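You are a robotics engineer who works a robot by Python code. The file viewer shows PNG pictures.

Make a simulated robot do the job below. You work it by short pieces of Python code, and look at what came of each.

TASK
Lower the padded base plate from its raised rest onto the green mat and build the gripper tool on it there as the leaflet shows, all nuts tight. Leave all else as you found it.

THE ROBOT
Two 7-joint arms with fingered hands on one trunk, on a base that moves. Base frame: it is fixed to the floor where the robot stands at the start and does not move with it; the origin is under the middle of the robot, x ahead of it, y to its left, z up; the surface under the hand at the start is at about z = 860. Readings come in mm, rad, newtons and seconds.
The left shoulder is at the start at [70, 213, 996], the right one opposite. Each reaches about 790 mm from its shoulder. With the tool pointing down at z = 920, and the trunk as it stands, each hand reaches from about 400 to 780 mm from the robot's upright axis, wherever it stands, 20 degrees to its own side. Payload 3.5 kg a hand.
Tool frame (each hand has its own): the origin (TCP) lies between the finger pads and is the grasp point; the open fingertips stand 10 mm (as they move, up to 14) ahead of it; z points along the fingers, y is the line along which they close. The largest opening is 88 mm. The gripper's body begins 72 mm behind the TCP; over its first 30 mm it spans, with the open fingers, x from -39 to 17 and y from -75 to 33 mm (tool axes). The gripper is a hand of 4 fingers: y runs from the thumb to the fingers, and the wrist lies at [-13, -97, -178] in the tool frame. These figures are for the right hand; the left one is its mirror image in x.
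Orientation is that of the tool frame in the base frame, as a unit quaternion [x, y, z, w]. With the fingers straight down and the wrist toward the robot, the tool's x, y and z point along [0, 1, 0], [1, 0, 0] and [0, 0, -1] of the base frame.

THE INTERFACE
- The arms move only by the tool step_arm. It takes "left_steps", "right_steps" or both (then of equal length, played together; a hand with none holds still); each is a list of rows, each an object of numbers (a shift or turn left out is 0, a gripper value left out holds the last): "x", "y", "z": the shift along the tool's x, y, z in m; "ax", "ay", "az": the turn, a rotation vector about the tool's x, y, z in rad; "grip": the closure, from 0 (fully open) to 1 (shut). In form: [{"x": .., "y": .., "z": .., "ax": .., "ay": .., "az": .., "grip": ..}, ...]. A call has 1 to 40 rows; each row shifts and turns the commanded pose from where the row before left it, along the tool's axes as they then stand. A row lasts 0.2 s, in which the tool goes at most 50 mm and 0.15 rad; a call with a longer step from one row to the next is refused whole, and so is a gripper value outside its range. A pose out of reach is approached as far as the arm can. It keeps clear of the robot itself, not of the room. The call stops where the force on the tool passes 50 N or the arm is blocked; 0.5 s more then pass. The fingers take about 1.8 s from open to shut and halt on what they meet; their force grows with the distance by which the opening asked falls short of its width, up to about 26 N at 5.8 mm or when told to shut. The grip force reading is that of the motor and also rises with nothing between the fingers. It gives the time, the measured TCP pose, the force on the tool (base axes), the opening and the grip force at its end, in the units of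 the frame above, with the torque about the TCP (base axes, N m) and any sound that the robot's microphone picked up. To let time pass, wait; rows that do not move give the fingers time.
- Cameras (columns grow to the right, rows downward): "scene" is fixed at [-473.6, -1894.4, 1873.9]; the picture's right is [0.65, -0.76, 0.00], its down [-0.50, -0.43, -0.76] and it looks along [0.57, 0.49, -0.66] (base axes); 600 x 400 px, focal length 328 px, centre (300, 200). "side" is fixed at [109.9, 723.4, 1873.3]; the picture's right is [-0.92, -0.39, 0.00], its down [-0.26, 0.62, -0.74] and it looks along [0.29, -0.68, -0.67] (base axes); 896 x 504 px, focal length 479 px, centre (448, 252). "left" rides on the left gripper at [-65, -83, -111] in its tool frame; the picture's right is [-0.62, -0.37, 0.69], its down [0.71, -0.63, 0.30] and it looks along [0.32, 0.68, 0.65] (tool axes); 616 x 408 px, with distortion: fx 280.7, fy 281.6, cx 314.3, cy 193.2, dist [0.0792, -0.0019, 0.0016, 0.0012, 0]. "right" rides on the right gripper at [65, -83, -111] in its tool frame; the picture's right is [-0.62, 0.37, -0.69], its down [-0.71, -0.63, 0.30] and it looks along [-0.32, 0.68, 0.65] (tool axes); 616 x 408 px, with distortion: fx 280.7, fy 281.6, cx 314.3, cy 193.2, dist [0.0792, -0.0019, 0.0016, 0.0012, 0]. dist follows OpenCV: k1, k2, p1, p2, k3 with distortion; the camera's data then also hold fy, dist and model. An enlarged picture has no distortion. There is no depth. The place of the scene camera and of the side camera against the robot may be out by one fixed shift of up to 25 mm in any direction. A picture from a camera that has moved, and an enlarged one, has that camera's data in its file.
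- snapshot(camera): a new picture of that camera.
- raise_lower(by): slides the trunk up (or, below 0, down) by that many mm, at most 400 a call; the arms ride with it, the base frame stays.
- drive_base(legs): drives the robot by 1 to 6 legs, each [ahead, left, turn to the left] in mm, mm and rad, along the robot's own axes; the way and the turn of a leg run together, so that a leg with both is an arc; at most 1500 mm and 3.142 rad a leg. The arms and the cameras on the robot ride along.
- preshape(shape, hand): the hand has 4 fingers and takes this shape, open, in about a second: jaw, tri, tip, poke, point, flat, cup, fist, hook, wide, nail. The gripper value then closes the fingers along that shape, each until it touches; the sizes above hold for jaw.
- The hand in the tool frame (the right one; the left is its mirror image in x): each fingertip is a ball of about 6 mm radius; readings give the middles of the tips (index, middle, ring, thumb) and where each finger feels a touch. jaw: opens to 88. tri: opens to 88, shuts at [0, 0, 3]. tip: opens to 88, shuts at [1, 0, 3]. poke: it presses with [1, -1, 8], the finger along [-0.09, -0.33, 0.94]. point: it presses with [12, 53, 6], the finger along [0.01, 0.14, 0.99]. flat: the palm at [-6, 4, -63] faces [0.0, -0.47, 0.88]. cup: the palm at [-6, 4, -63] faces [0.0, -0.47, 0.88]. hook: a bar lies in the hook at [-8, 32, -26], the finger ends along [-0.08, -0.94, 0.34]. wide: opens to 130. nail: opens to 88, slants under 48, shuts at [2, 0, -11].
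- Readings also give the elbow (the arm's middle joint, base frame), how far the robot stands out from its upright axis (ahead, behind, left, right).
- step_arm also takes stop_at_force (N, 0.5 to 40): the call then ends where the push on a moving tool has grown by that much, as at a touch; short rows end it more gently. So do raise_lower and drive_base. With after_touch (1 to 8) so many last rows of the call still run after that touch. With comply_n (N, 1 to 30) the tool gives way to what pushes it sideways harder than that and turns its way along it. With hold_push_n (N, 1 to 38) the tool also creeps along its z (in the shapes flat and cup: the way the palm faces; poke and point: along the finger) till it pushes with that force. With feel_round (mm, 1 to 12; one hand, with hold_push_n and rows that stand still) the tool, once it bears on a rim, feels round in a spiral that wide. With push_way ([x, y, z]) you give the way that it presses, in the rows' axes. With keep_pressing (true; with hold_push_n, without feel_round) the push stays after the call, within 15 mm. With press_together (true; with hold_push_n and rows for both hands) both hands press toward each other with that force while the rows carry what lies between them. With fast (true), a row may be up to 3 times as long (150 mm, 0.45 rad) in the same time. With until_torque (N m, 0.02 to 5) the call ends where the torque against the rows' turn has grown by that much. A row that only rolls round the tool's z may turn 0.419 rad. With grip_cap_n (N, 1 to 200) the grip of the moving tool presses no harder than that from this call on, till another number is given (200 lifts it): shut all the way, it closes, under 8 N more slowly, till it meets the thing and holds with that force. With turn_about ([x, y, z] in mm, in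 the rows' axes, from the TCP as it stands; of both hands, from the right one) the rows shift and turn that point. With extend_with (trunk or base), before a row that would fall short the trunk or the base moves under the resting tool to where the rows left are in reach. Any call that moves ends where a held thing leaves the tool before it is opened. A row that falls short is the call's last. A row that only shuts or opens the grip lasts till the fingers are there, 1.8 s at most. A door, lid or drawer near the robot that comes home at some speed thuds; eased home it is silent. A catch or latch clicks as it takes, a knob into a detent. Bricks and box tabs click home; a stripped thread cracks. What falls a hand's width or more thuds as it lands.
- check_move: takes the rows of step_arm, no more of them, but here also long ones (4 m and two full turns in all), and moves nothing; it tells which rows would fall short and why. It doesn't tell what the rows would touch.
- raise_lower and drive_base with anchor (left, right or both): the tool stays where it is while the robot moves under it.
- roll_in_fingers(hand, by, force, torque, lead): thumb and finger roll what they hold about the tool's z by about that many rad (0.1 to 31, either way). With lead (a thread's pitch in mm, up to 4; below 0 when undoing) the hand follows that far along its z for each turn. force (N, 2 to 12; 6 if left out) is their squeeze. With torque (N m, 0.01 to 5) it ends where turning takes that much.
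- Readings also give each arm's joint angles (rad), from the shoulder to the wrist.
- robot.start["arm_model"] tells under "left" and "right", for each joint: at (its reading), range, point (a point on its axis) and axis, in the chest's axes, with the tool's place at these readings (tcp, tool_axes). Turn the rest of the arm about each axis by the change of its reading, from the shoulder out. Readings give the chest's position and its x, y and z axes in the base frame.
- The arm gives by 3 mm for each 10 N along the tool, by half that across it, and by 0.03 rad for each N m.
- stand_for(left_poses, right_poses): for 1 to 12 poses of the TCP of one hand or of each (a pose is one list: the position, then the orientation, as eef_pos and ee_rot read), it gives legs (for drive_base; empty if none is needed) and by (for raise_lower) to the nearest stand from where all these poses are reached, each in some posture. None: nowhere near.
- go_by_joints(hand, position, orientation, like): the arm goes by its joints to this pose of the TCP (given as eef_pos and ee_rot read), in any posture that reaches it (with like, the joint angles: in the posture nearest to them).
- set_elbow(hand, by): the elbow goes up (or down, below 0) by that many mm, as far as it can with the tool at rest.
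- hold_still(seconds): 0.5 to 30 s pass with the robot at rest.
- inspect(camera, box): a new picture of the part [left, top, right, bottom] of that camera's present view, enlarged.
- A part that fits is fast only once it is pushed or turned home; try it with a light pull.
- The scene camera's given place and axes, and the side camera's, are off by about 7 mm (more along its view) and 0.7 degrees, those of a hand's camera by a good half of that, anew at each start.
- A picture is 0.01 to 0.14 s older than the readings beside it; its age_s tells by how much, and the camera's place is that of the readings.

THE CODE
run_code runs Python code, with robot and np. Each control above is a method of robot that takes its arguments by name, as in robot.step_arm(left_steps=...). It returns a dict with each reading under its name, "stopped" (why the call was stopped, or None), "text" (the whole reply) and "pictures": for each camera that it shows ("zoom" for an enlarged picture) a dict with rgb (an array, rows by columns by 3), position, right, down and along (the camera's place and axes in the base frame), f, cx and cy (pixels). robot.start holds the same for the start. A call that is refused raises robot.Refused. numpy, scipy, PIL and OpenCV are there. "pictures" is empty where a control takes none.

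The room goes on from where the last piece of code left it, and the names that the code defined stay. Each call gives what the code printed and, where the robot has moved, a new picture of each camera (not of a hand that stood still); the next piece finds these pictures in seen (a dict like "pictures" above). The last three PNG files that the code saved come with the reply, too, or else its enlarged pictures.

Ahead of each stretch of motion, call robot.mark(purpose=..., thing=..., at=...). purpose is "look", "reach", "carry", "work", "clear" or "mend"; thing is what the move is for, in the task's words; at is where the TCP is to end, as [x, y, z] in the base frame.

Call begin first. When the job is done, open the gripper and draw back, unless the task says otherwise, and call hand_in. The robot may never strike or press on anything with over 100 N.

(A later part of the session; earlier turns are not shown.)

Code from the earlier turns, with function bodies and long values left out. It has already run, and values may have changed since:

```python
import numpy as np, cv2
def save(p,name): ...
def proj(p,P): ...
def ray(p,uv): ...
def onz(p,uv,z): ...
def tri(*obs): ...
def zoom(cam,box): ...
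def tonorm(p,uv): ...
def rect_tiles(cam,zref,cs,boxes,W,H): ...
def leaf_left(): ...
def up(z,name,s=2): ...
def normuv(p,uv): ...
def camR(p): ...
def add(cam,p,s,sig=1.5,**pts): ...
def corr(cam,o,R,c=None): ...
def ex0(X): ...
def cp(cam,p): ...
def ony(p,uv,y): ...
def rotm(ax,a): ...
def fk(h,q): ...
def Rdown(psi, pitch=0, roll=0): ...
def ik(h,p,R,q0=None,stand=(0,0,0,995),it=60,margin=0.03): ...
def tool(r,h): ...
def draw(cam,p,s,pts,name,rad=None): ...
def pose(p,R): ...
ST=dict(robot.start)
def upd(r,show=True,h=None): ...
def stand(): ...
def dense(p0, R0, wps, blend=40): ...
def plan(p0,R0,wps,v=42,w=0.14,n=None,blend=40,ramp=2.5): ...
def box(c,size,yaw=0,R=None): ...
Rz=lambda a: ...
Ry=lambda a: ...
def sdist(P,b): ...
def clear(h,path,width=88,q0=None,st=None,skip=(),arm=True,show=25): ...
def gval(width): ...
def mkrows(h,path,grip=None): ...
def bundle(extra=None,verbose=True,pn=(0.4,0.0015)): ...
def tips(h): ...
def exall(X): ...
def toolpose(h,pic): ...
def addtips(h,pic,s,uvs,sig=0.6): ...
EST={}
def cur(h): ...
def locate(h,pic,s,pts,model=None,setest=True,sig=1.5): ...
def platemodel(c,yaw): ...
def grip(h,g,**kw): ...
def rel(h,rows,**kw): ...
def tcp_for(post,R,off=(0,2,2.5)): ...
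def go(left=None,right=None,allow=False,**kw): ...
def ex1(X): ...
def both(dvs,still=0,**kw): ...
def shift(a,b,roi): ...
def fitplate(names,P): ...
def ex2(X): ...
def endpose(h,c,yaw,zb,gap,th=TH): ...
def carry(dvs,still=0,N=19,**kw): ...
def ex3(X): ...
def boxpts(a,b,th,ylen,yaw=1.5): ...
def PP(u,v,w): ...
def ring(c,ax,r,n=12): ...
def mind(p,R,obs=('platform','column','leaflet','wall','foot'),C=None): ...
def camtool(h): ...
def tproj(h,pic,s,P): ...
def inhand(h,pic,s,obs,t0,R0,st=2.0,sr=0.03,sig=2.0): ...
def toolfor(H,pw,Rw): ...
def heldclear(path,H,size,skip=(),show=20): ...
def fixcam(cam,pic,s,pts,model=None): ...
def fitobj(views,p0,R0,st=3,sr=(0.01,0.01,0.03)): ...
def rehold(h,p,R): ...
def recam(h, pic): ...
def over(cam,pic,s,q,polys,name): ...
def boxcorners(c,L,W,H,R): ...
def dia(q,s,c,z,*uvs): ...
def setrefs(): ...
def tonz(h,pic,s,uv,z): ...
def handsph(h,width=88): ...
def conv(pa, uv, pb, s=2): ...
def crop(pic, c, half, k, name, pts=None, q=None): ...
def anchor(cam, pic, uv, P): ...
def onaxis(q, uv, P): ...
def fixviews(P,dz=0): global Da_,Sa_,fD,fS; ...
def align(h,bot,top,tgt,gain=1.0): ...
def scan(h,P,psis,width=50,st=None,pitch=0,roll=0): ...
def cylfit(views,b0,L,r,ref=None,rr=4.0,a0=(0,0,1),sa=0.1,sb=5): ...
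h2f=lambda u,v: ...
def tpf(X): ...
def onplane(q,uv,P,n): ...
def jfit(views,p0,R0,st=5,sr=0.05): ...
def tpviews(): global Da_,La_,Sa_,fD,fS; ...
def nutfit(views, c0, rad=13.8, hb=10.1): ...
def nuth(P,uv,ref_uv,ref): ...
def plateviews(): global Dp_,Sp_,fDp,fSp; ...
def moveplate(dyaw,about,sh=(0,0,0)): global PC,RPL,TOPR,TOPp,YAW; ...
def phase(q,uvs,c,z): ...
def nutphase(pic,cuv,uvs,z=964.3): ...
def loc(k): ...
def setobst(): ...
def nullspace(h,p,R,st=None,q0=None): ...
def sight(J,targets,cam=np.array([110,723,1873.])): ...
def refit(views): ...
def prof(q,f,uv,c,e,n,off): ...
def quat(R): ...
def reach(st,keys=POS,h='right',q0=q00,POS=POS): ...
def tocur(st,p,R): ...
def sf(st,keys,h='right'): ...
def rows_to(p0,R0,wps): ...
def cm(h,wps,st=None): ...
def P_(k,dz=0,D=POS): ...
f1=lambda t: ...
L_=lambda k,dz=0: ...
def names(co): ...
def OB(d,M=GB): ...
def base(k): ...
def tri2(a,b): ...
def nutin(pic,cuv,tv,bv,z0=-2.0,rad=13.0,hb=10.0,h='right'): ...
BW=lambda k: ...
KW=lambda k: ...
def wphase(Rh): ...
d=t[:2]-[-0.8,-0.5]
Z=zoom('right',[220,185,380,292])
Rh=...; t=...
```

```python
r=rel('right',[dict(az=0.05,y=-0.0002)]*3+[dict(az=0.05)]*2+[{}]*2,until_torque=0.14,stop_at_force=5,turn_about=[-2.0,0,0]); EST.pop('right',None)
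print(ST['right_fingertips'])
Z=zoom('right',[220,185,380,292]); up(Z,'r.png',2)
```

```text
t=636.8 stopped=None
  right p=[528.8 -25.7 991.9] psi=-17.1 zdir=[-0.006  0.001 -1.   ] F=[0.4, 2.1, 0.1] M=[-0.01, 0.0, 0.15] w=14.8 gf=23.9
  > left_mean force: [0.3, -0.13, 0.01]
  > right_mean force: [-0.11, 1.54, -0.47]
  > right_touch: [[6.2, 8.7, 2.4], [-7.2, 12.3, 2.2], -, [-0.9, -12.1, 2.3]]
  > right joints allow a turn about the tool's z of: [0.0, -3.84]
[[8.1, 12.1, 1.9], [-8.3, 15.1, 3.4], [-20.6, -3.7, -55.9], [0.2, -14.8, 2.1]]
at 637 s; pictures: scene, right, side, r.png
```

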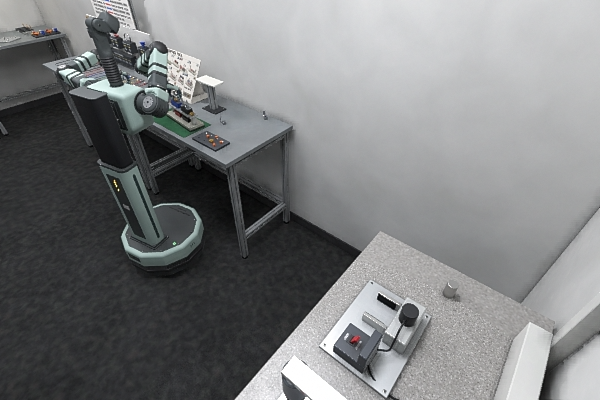

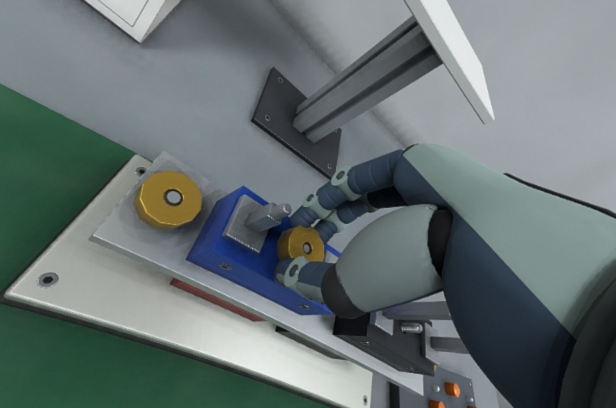

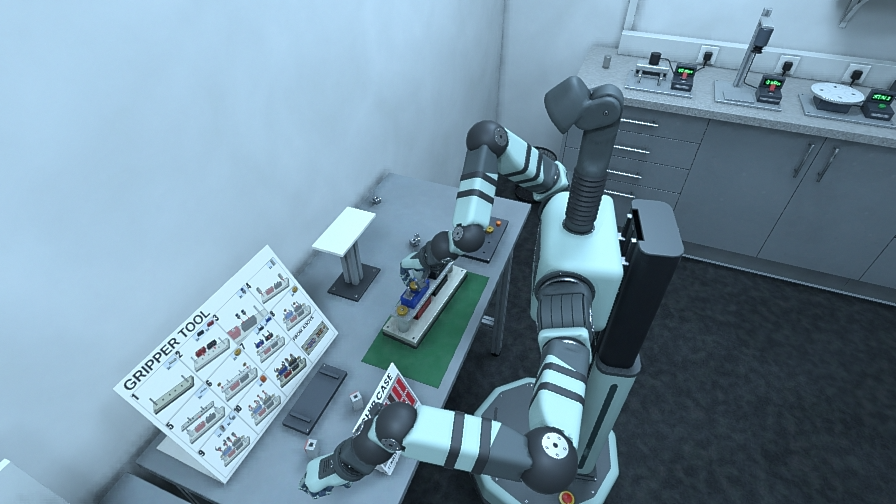

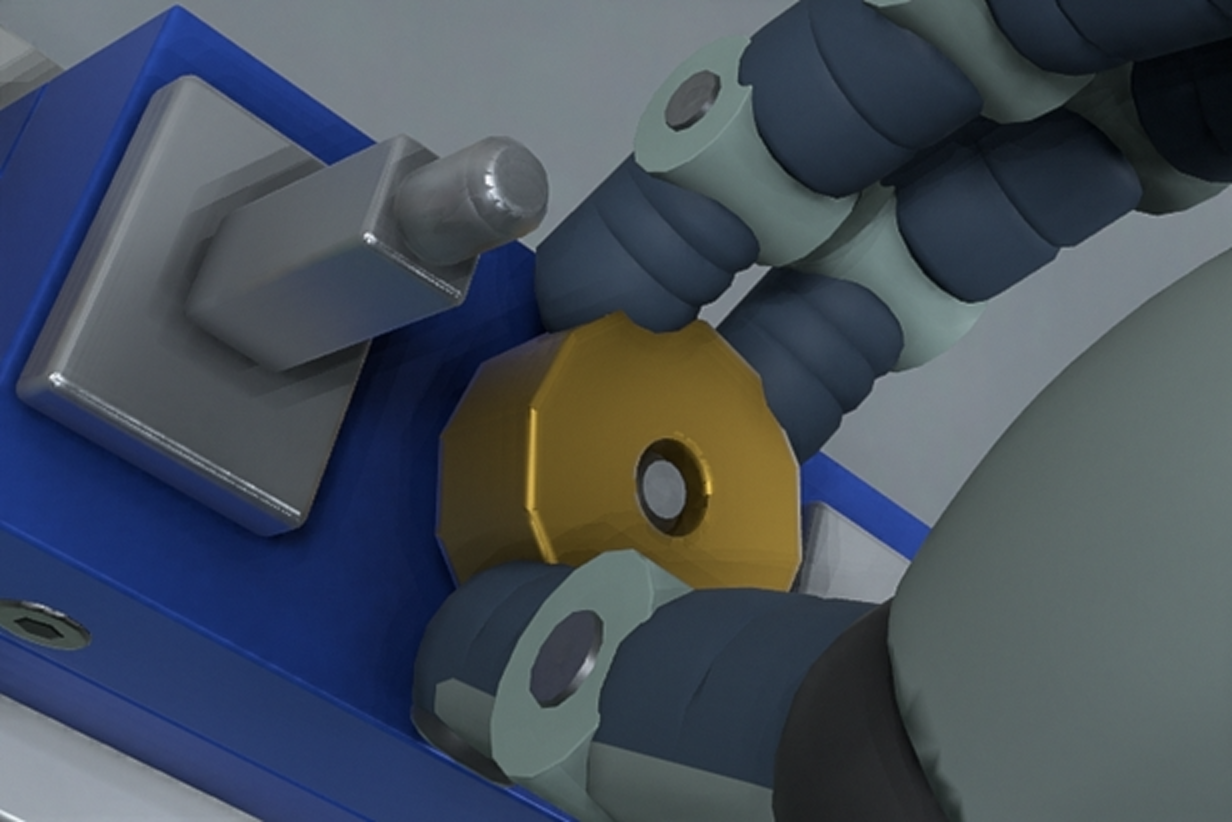

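```python
t,Rh=nutin(Z,(673,486),[(620,311),(533,409),(531,510),(800,470),(802,558),(761,376)],[(482,363),(440,435),(437,533)]); print('world phase',wphase(Rh))
print(robot.check_move(right_steps=[dict(az=0.04)]*8)['text'][:300]); print(ST['right_joint angles'])
fixviews(PP(0,58,108))
```

```text
inhand t [-2.8  0.9  0. ] rot [ 0.5 -0.7  0.5] res px [-2. -0. 13. -8. -3. -1. -2. -1. -3. -5. -2. -1.  1.  5. -2.  3. -0.  4.
 -0.  3.]
phase in hand 13.0 axis [-0.012 -0.01   1.   ]
world phase 29.9
every row is in reach
right fingertips at the last pose, as now bent (base frame): [[543.0, -27.0, 991.0], [537.0, -42.0, 990.0], [514.0, -42.0, 1049.0], [517.0, -18.0, 991.0]]
[2.395, -0.265, 1.152, 1.827, 1.325, -0.258, 0.894]
at 637 s; pictures: scene, side, s.png, d.png
```

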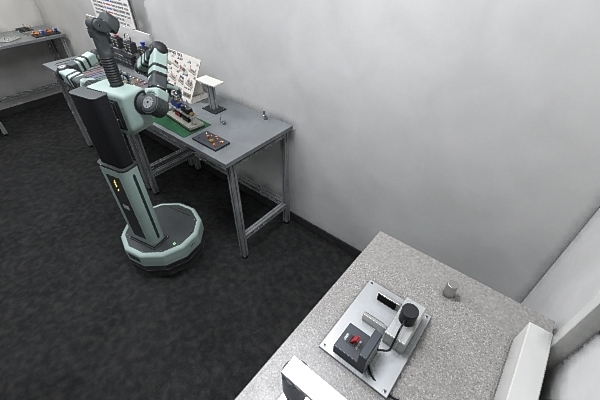

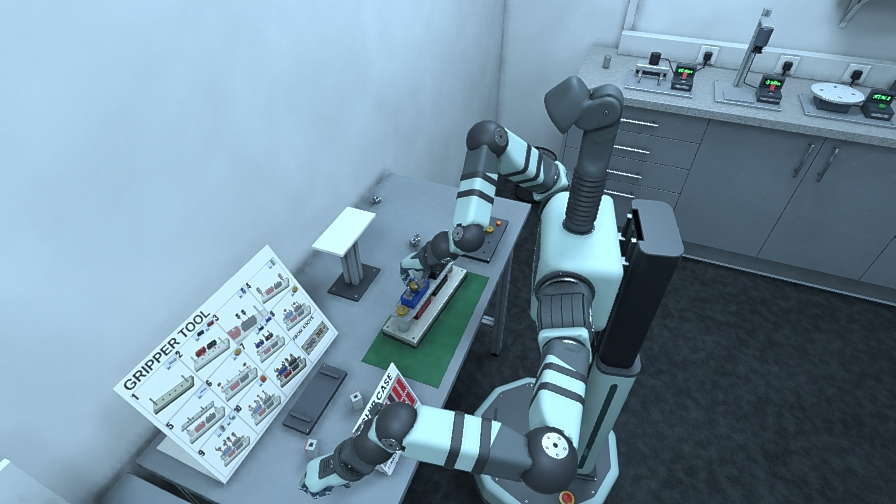

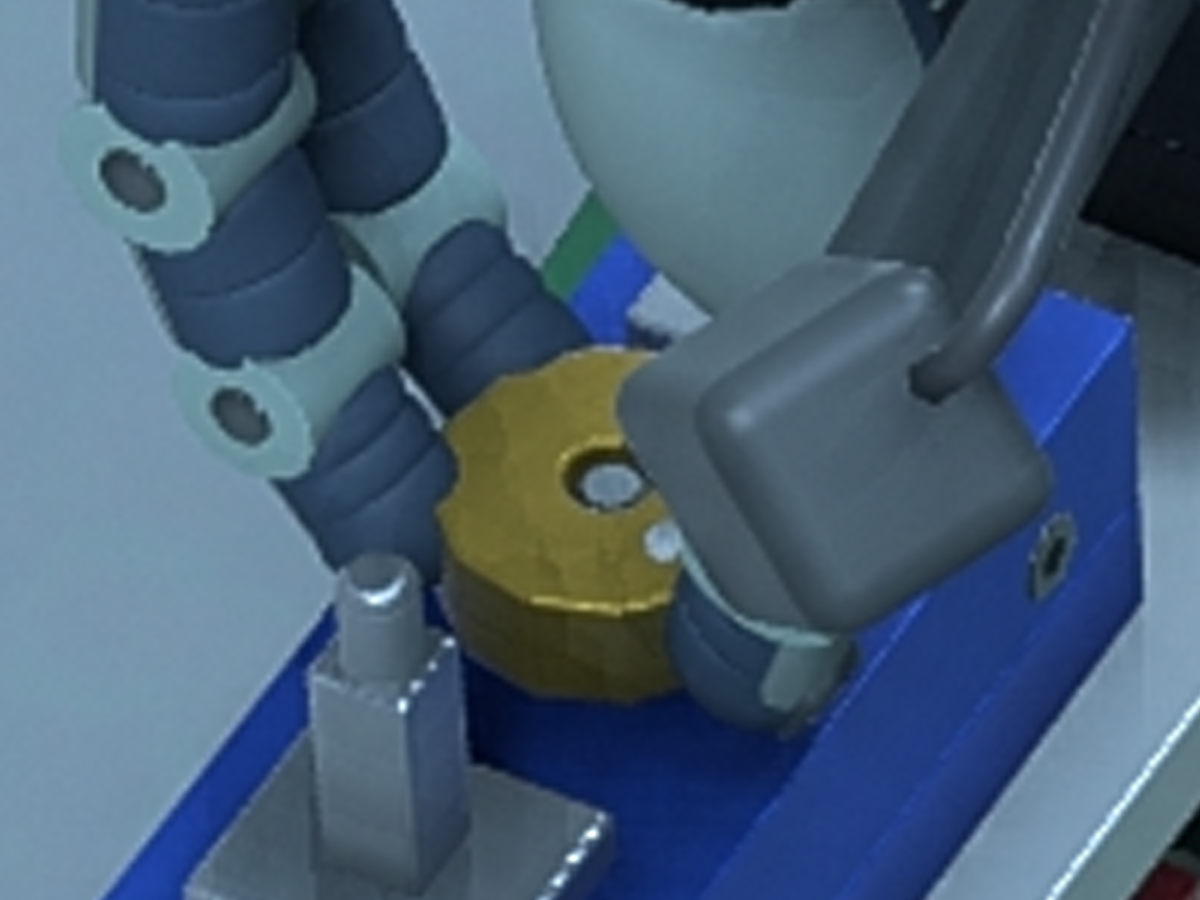

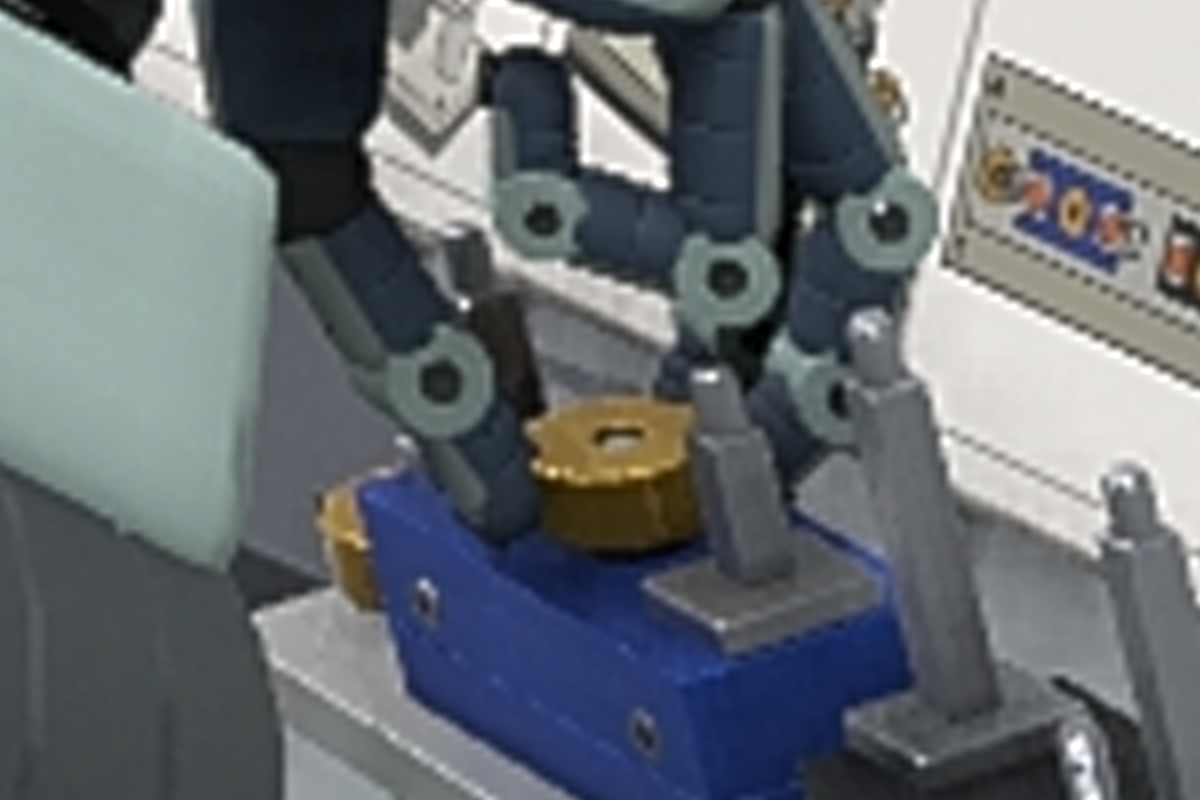

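```python
r=rel('right',[dict(az=0.045)]*5+[{}]*2,until_torque=0.1,stop_at_force=5,turn_about=[-2.0,0,0]); EST.pop('right',None)
print(ST['right_fingertips'])
Z=zoom('right',[220,185,380,292]); up(Z,'r.png',2)
```

```text
t=638.4 stopped=None
  right p=[527.3 -27.9 992.6] psi=-22.4 zdir=[ 0.001  0.003 -1.   ] F=[-2.3, -2.4, -0.2] M=[0.01, 0.03, 0.05] w=14.0 gf=24.0
  > left_mean force: [-0.01, -0.05, 0.35]
  > right_mean force: [-2.45, -2.01, 0.01]
  > right_touch: [[6.6, 11.0, 3.0], [-6.8, 11.4, 2.4], -, [2.4, -11.3, 2.0]]
  > right joints allow a turn about the tool's z of: [0.0, -4.014]
[[7.9, 12.5, 3.7], [-9.8, 12.8, 3.5], [-20.6, -3.7, -55.9], [2.9, -15.0, 1.8]]
at 638 s; pictures: scene, right, side, r.png
```

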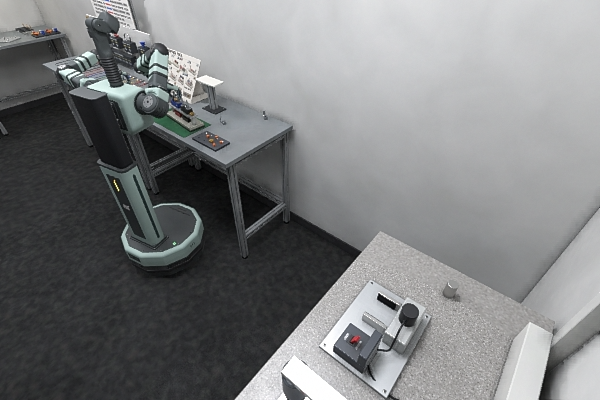

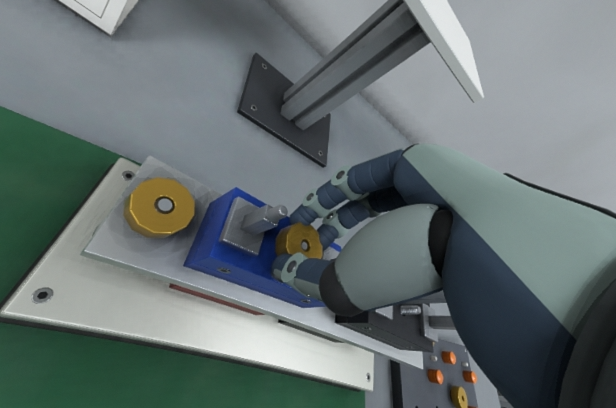

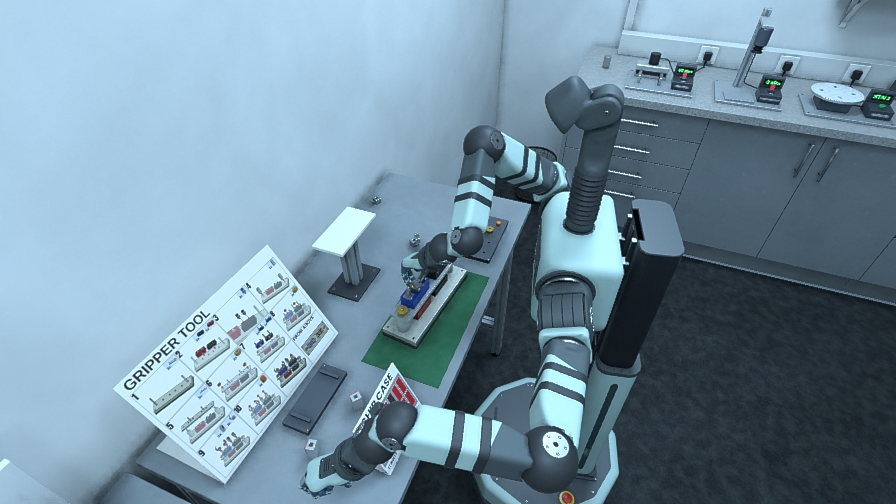

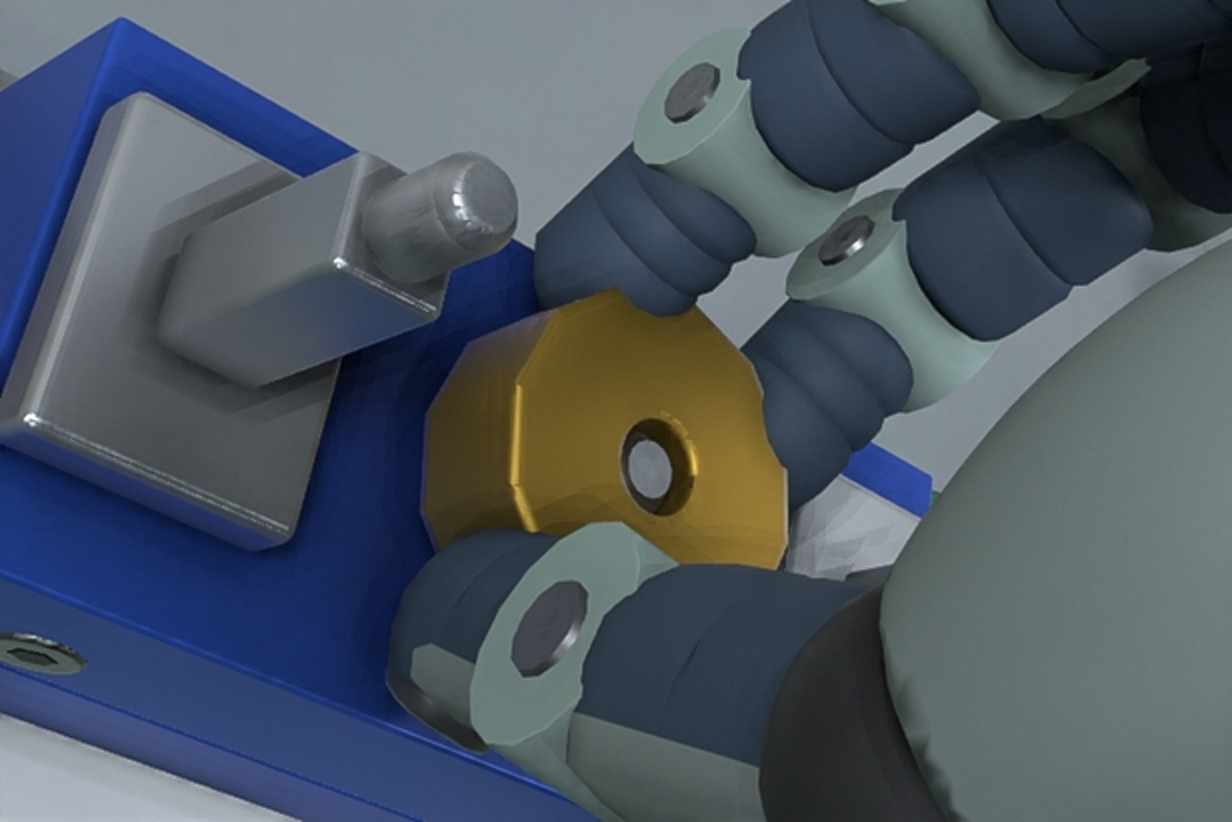

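```python
t,Rh=nutin(Z,(658,467),[(615,287),(554,309),(518,383),(516,485),(788,540),(756,365)],[(470,342),(426,411),(421,510)]); print('world phase',wphase(Rh))
r=grip('right',gval(33))
Z=zoom('right',[220,185,380,292]); up(Z,'r.png',2)
```

```text
inhand t [-0.9  1.  -0.3] rot [ 0.2 -0.7  0.3] res px [-0. -1.  8. -5.  4.  1. -2.  0. -3. -1. -0.  1. -4. -1. -2.  2. -0.  4.
  0.  1.]
phase in hand 14.1 axis [-0.013 -0.003  1.   ]
world phase 23.5
t=639.9 stopped=None
  right p=[528.8 -26.9 994.3] psi=-22.4 zdir=[ 0.  0. -1.] F=[0.1, 0.1, 0.2] M=[-0.01, 0.0, -0.01] w=33.8 gf=0.0
  > left_mean force: [0.0, -0.17, 0.14]
  > right_mean force: [-0.61, -0.98, -0.56]
  > right joints allow a turn about the tool's z of: [0.0, -4.014]
  tips [[8.1, 22.2, 3.3], [-8.1, 23.3, 2.5], [-21.6, -5.6, -47.1], [0.1, -23.5, 3.0]]
at 640 s; pictures: scene, right, side, r.png
```

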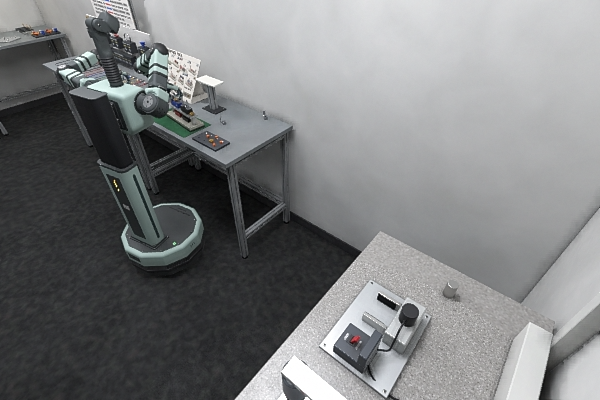

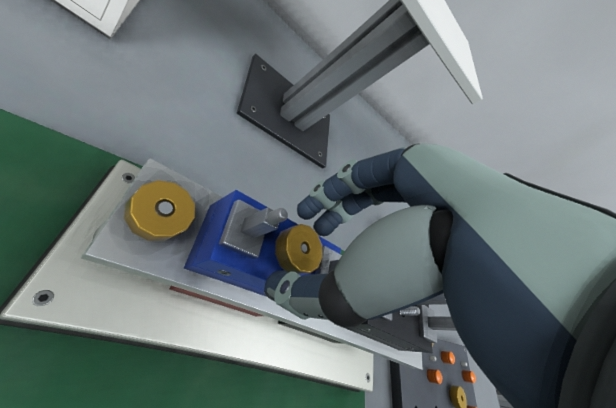

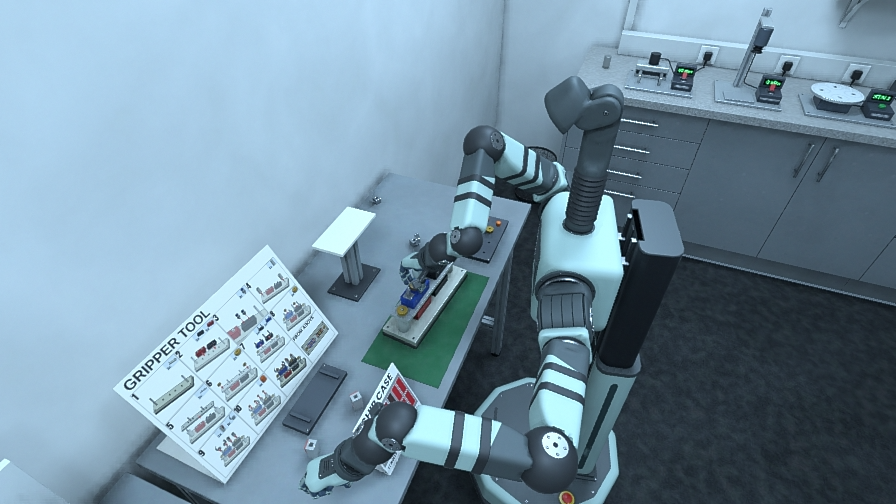

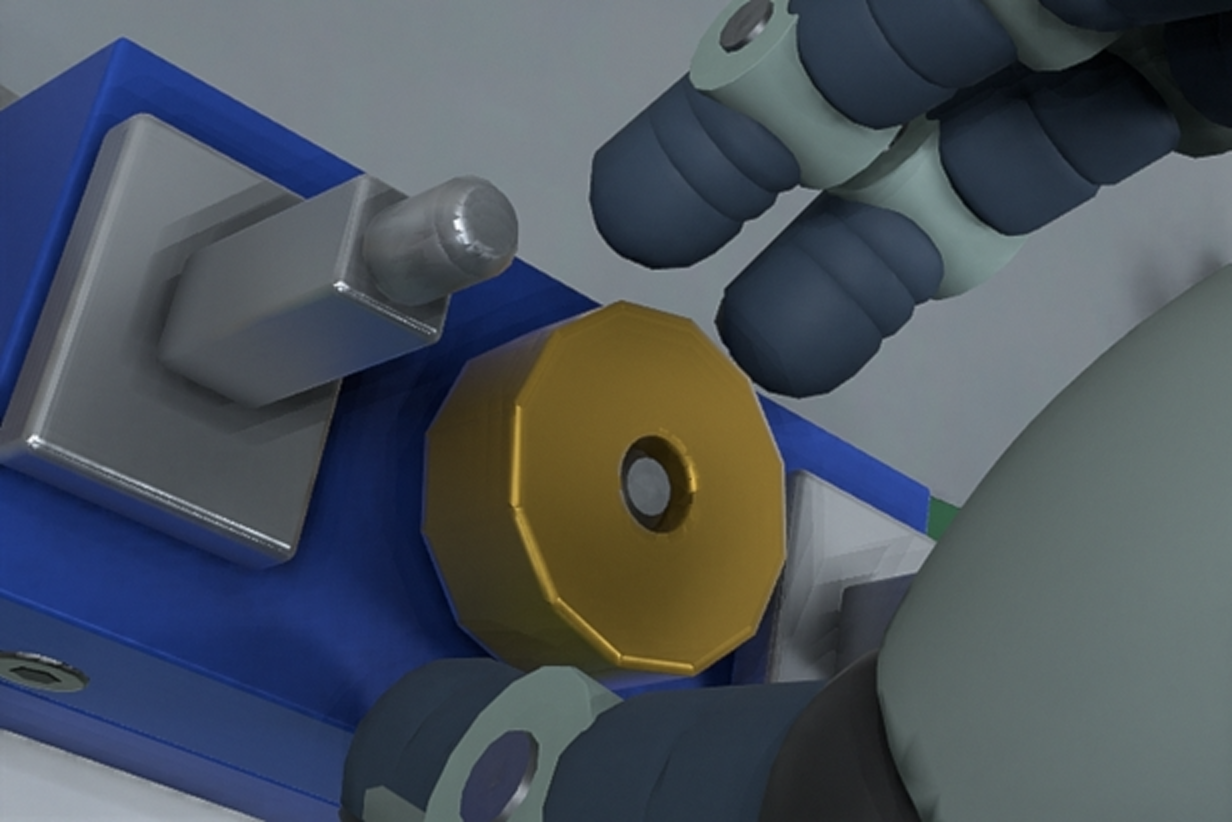

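```python
t,Rh=nutin(Z,(657,484),[(621,300),(554,327),(517,403),(515,507),(556,601),(619,660),(694,672),(754,631),(785,553),(783,463),(750,378),(691,319)],[(469,360),(426,432),(421,530),(459,624)]); print('world phase',wphase(Rh))
```

```text
inhand t [-2.   0.6  0.6] rot [ 0.3 -0.1 -0.1] res px [ 0. -2.  0. -1.  3.  2. -0.  0. -0. -3. -3.  0.  1.  3.  1.  1.  1.  0.
  1.  1.  0. -1. -1. -1. -0. -1. -2.  1. -0.  1.  1. -0. -0. -1.]
phase in hand 13.2 axis [-0.001 -0.006  1.   ]
world phase 24.4
at 640 s; pictures: none, as the robot has not moved
```

```python
p,R=cur('right'); c=p+R@t
Rn=Rdown(12); pn=c-Rn@np.array([-0.8,-0.3,-1.8])
r=go(right=[(pn,Rn)],v=4,w=0.1,stop_at_force=3)
Z=zoom('right',[220,185,380,292]); up(Z,'r.png',2)
```

```text
t=641.9 stopped=None
  right p=[528.1 -28.4 990.4] psi=11.5 zdir=[ 0.002 -0.004 -1.   ] F=[-0.2, -0.2, -0.3] M=[0.0, 0.01, 0.0] w=33.2 gf=0.1
  > right joints allow a turn about the tool's z of: [0.349, -3.316]
at 642 s; pictures: scene, right, side, r.png
```

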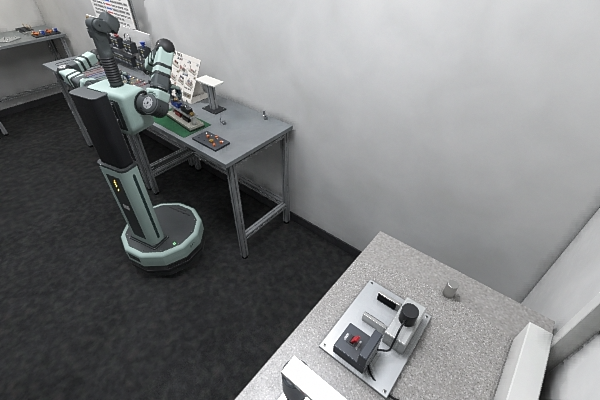

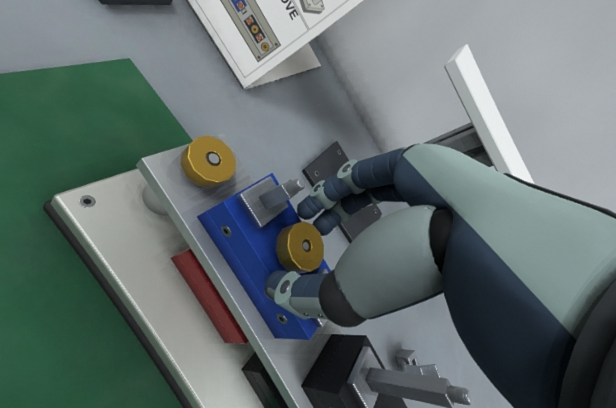

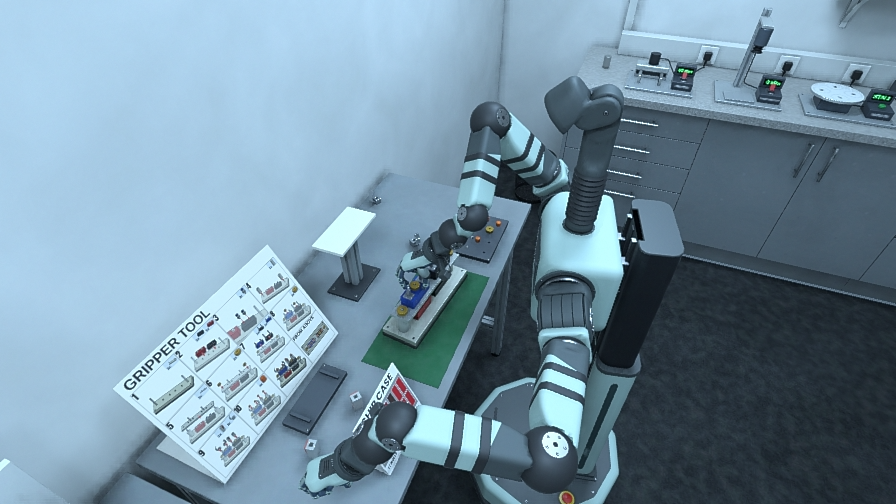

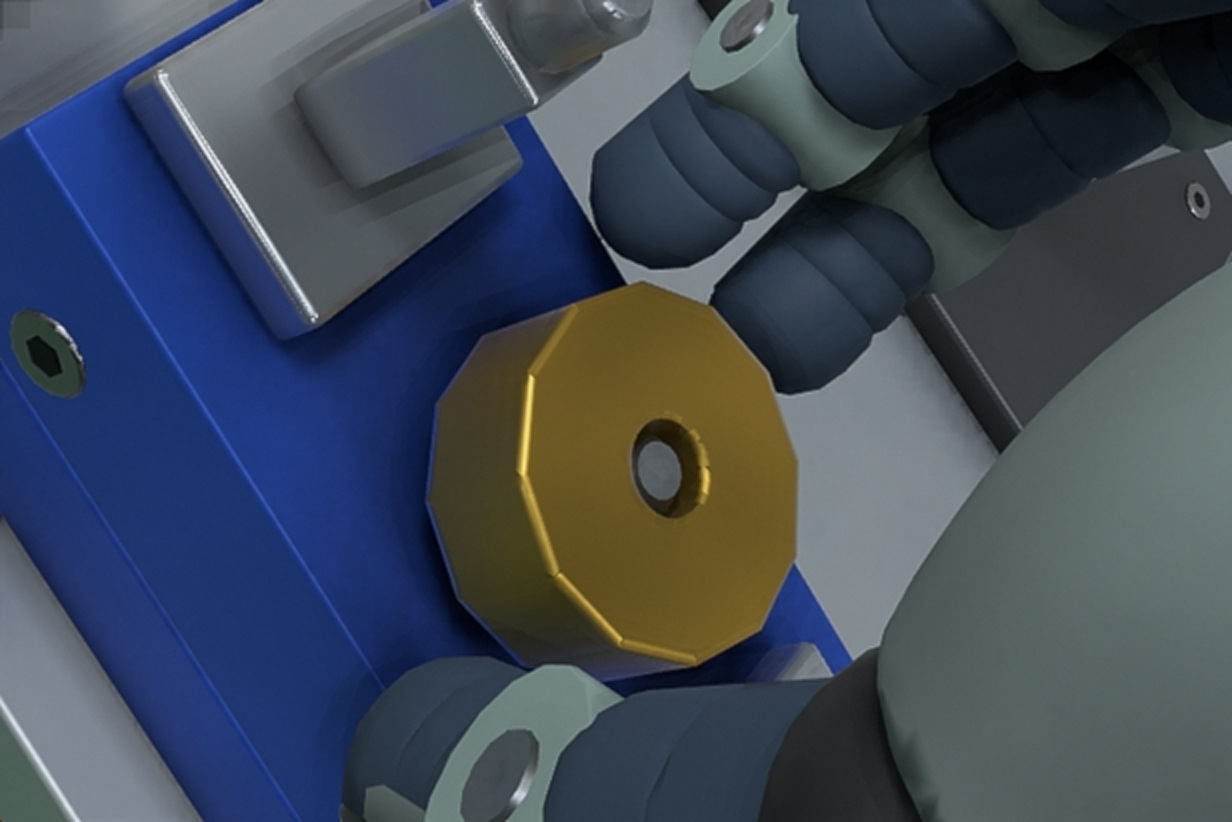

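```python
t,Rh=nutin(Z,(669,468),[(642,281),(575,305),(532,374),(522,474),(556,573),(619,643),(694,664),(759,628),(796,556),(798,463),(768,374),(711,305)],[(484,337),(437,403),(427,501),(458,597)]); print('world phase',wphase(Rh))
d=t[:2]-[-0.8,-0.2]
r=rel('right',[dict(x=d[0]/1000*0.7,y=d[1]/1000*0.7,grip=gval(28))])
r=grip('right',gval(7),grip_cap_n=24)
Z0=zoom('right',[220,185,380,292]); up(Z0,'r0.png',2); ps0=tool(ST,'right')
r=rel('right',[dict(az=0.047)]*6+[{}]*2,until_torque=0.22,stop_at_force=5)
print(ST['right_fingertips'])
Z=zoom('right',[220,185,380,292]); up(Z,'r.png',2)
```

```text
inhand t [-0.7  0.2 -2. ] rot [ 0.2  0.2 -0. ] res px [-1. -0.  1.  1.  1. -1. -2. -1. -0. -1. -1.  2.  1.  2.  1. -1.  0.  0.
 -1. -1. -0. -0. -0. -0.  1.  3. -0. -1.  0.  1.  0. -1.  0. -0.]
phase in hand 17.6 axis [ 0.003 -0.004  1.   ]
world phase 23.9
t=642.7 stopped=None
  right p=[528.  -28.1 990.1] psi=11.4 zdir=[ 0.002 -0.004 -1.   ] F=[0.2, 0.1, 0.4] M=[0.0, -0.01, 0.02] w=28.5 gf=0.1
  > right joints allow a turn about the tool's z of: [0.349, -3.316]
t=644.0 stopped=None
  right p=[526.6 -27.3 990.5] psi=11.6 zdir=[ 0.002 -0.004 -1.   ] F=[-2.7, 0.2, -0.4] M=[0.0, -0.01, 0.0] w=14.6 gf=24.2
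  > left_mean force: [0.03, -0.05, -0.17]
  > right_mean force: [-0.56, -0.02, 0.22]
  > right_touch: [[6.7, 10.4, 3.3], [-6.7, 10.8, 3.2], -, [-0.2, -12.1, 1.8]]
  > right joints allow a turn about the tool's z of: [0.349, -3.316]
  tips [[10.6, 12.2, 2.7], [-8.8, 12.6, 3.1], [-21.1, -6.4, -51.6], [-0.3, -15.2, 2.4]]
t=646.2 stopped=None
  right p=[527.7 -28.9 990.4] psi=-4.1 zdir=[ 0.001 -0.007 -1.   ] F=[-0.6, -2.9, 0.5] M=[-0.03, -0.03, 0.12] w=13.6 gf=23.8
  > left_mean force: [-0.02, -0.28, 0.08]
  > right_mean force: [-1.22, -2.4, 0.07]
  > right_touch: [[8.0, 10.6, 2.9], [-4.4, 11.0, 3.5], -, [-0.8, -13.0, 1.9]]
  > right joints allow a turn about the tool's z of: [0.0, -3.665]
[[8.1, 12.8, 3.2], [-5.1, 14.0, 2.9], [-21.2, -3.6, -54.6], [-2.4, -15.1, 2.7]]
at 646 s; pictures: scene, right, side, r0.png, r.png
```

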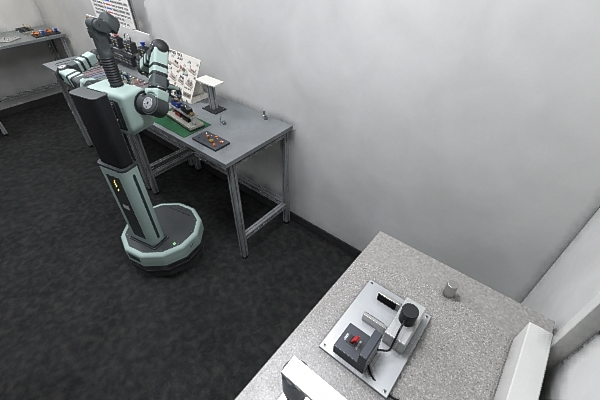

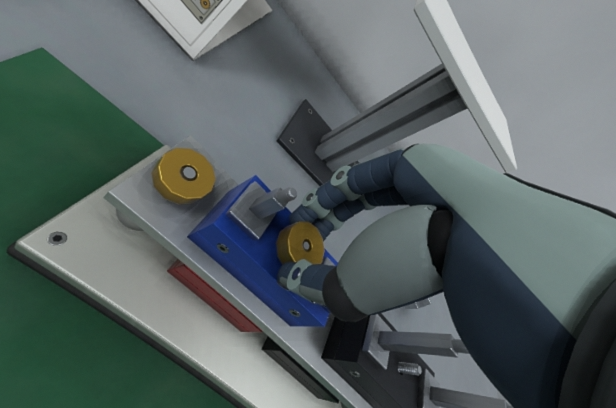

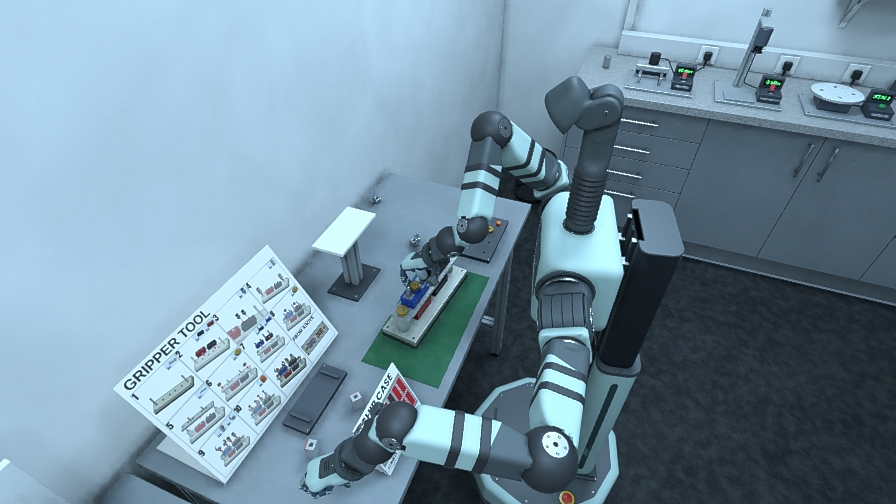

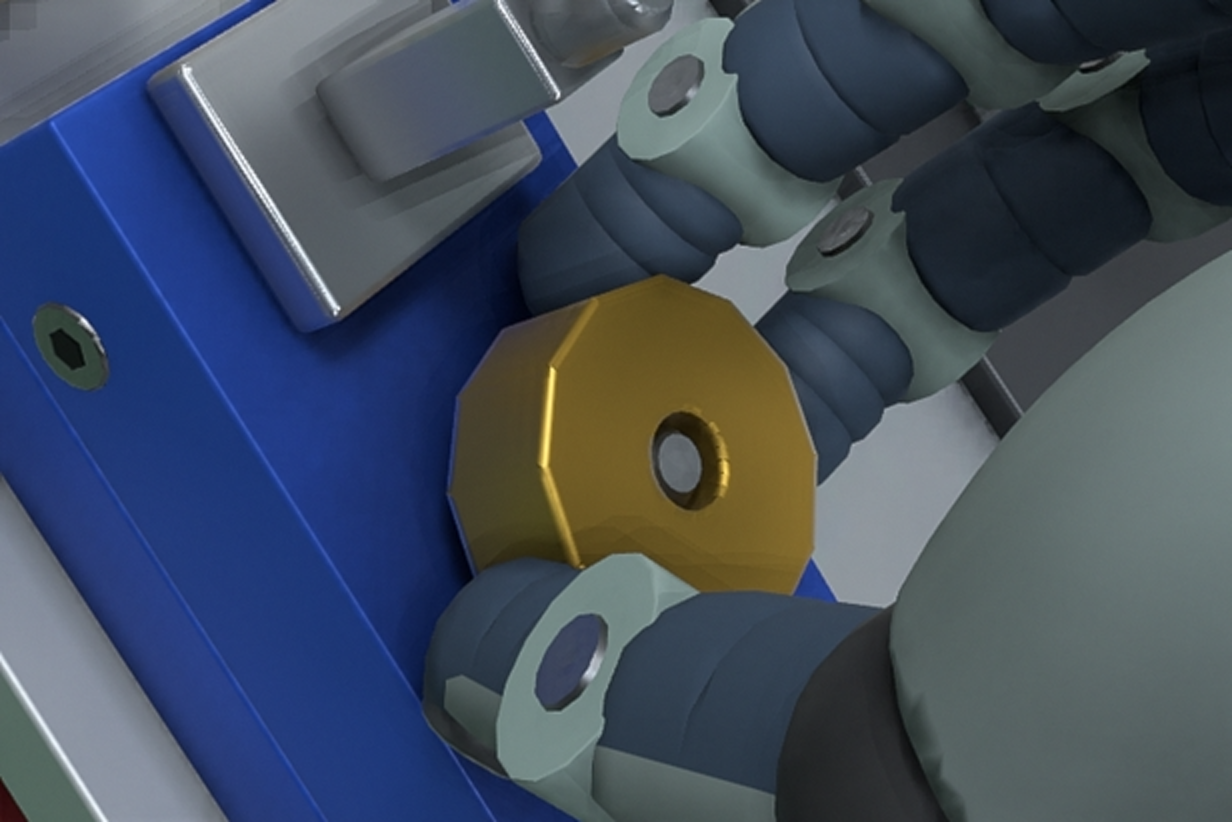

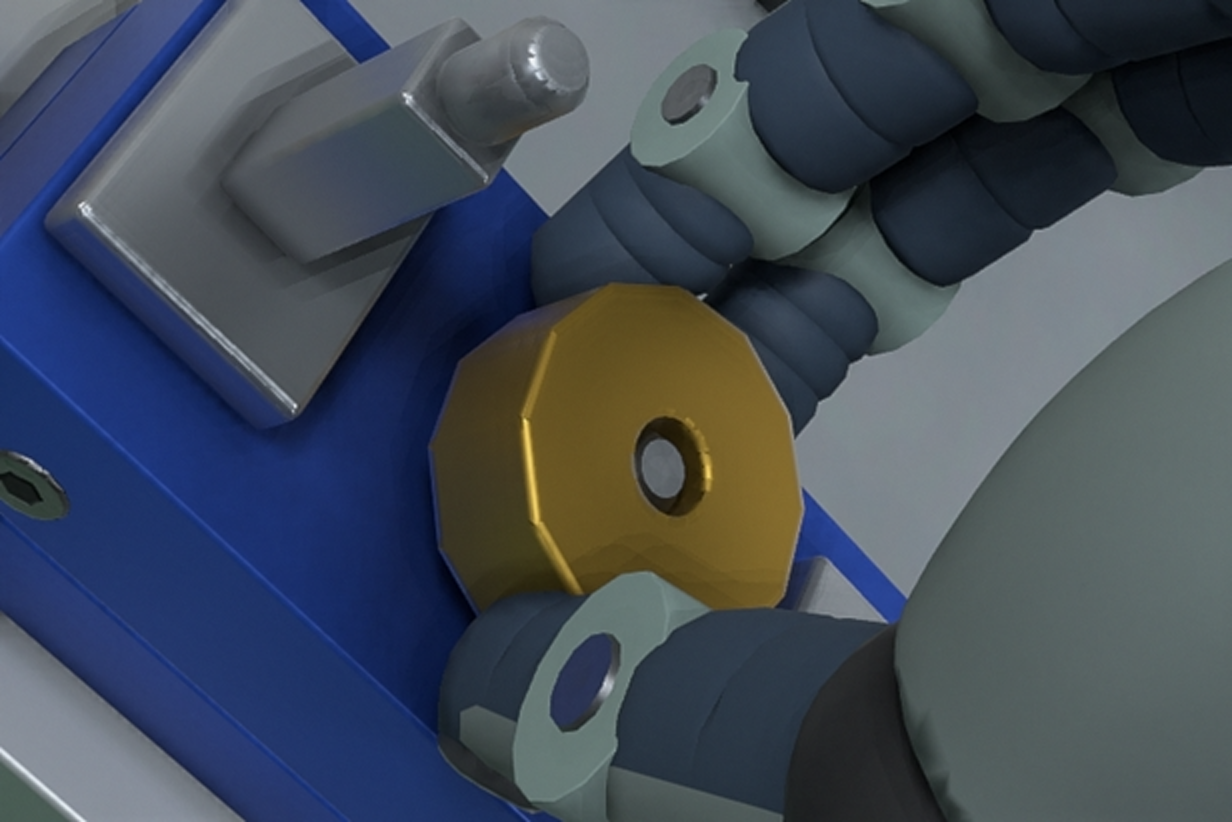

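```python
t,Rh=nutin(Z,(672,466),[(612,282),(553,329),(526,417),(534,521),(802,508),(789,420),(748,337),(685,289)],[(460,362),(430,447),(439,549)]); print('world phase',wphase(Rh))
r=rel('right',[dict(az=0.047,x=-0.00015)]*5+[{}]*2,until_torque=0.15,stop_at_force=5,turn_about=[-1.0,0,0]); EST.pop('right',None)
print(ST['right_fingertips'])
Z=zoom('right',[220,185,380,292]); up(Z,'r.png',2)
```

```text
inhand t [-0.6  0.1 -2.5] rot [0.4 0.3 0.1] res px [-1.  0.  0.  2.  1.  1. -2. -0.  2.  1.  2.  3.  1. -2. -1.  0. -2. -1.
  0. -0. -0. -1.  1. -2.]
phase in hand 3.4 axis [ 0.004 -0.007  1.   ]
world phase 22.5
t=647.9 stopped=None
  right p=[526.5 -29.2 990.7] psi=-17.4 zdir=[-0.    -0.003 -1.   ] F=[-2.3, -4.7, 0.4] M=[0.0, -0.02, 0.2] w=13.7 gf=23.8
  > left_mean force: [-0.04, -0.06, 0.04]
  > right_mean force: [-2.71, -5.02, 0.04]
  > right_touch: [[5.8, 11.5, 3.3], [-3.9, 9.5, 3.2], -, [0.8, -13.4, 2.1]]
  > right joints allow a turn about the tool's z of: [0.0, -3.84]
[[6.9, 12.5, 3.4], [-5.8, 12.4, 2.8], [-21.2, -3.6, -54.6], [0.3, -16.3, 1.7]]
at 648 s; pictures: scene, right, side, r.png
```

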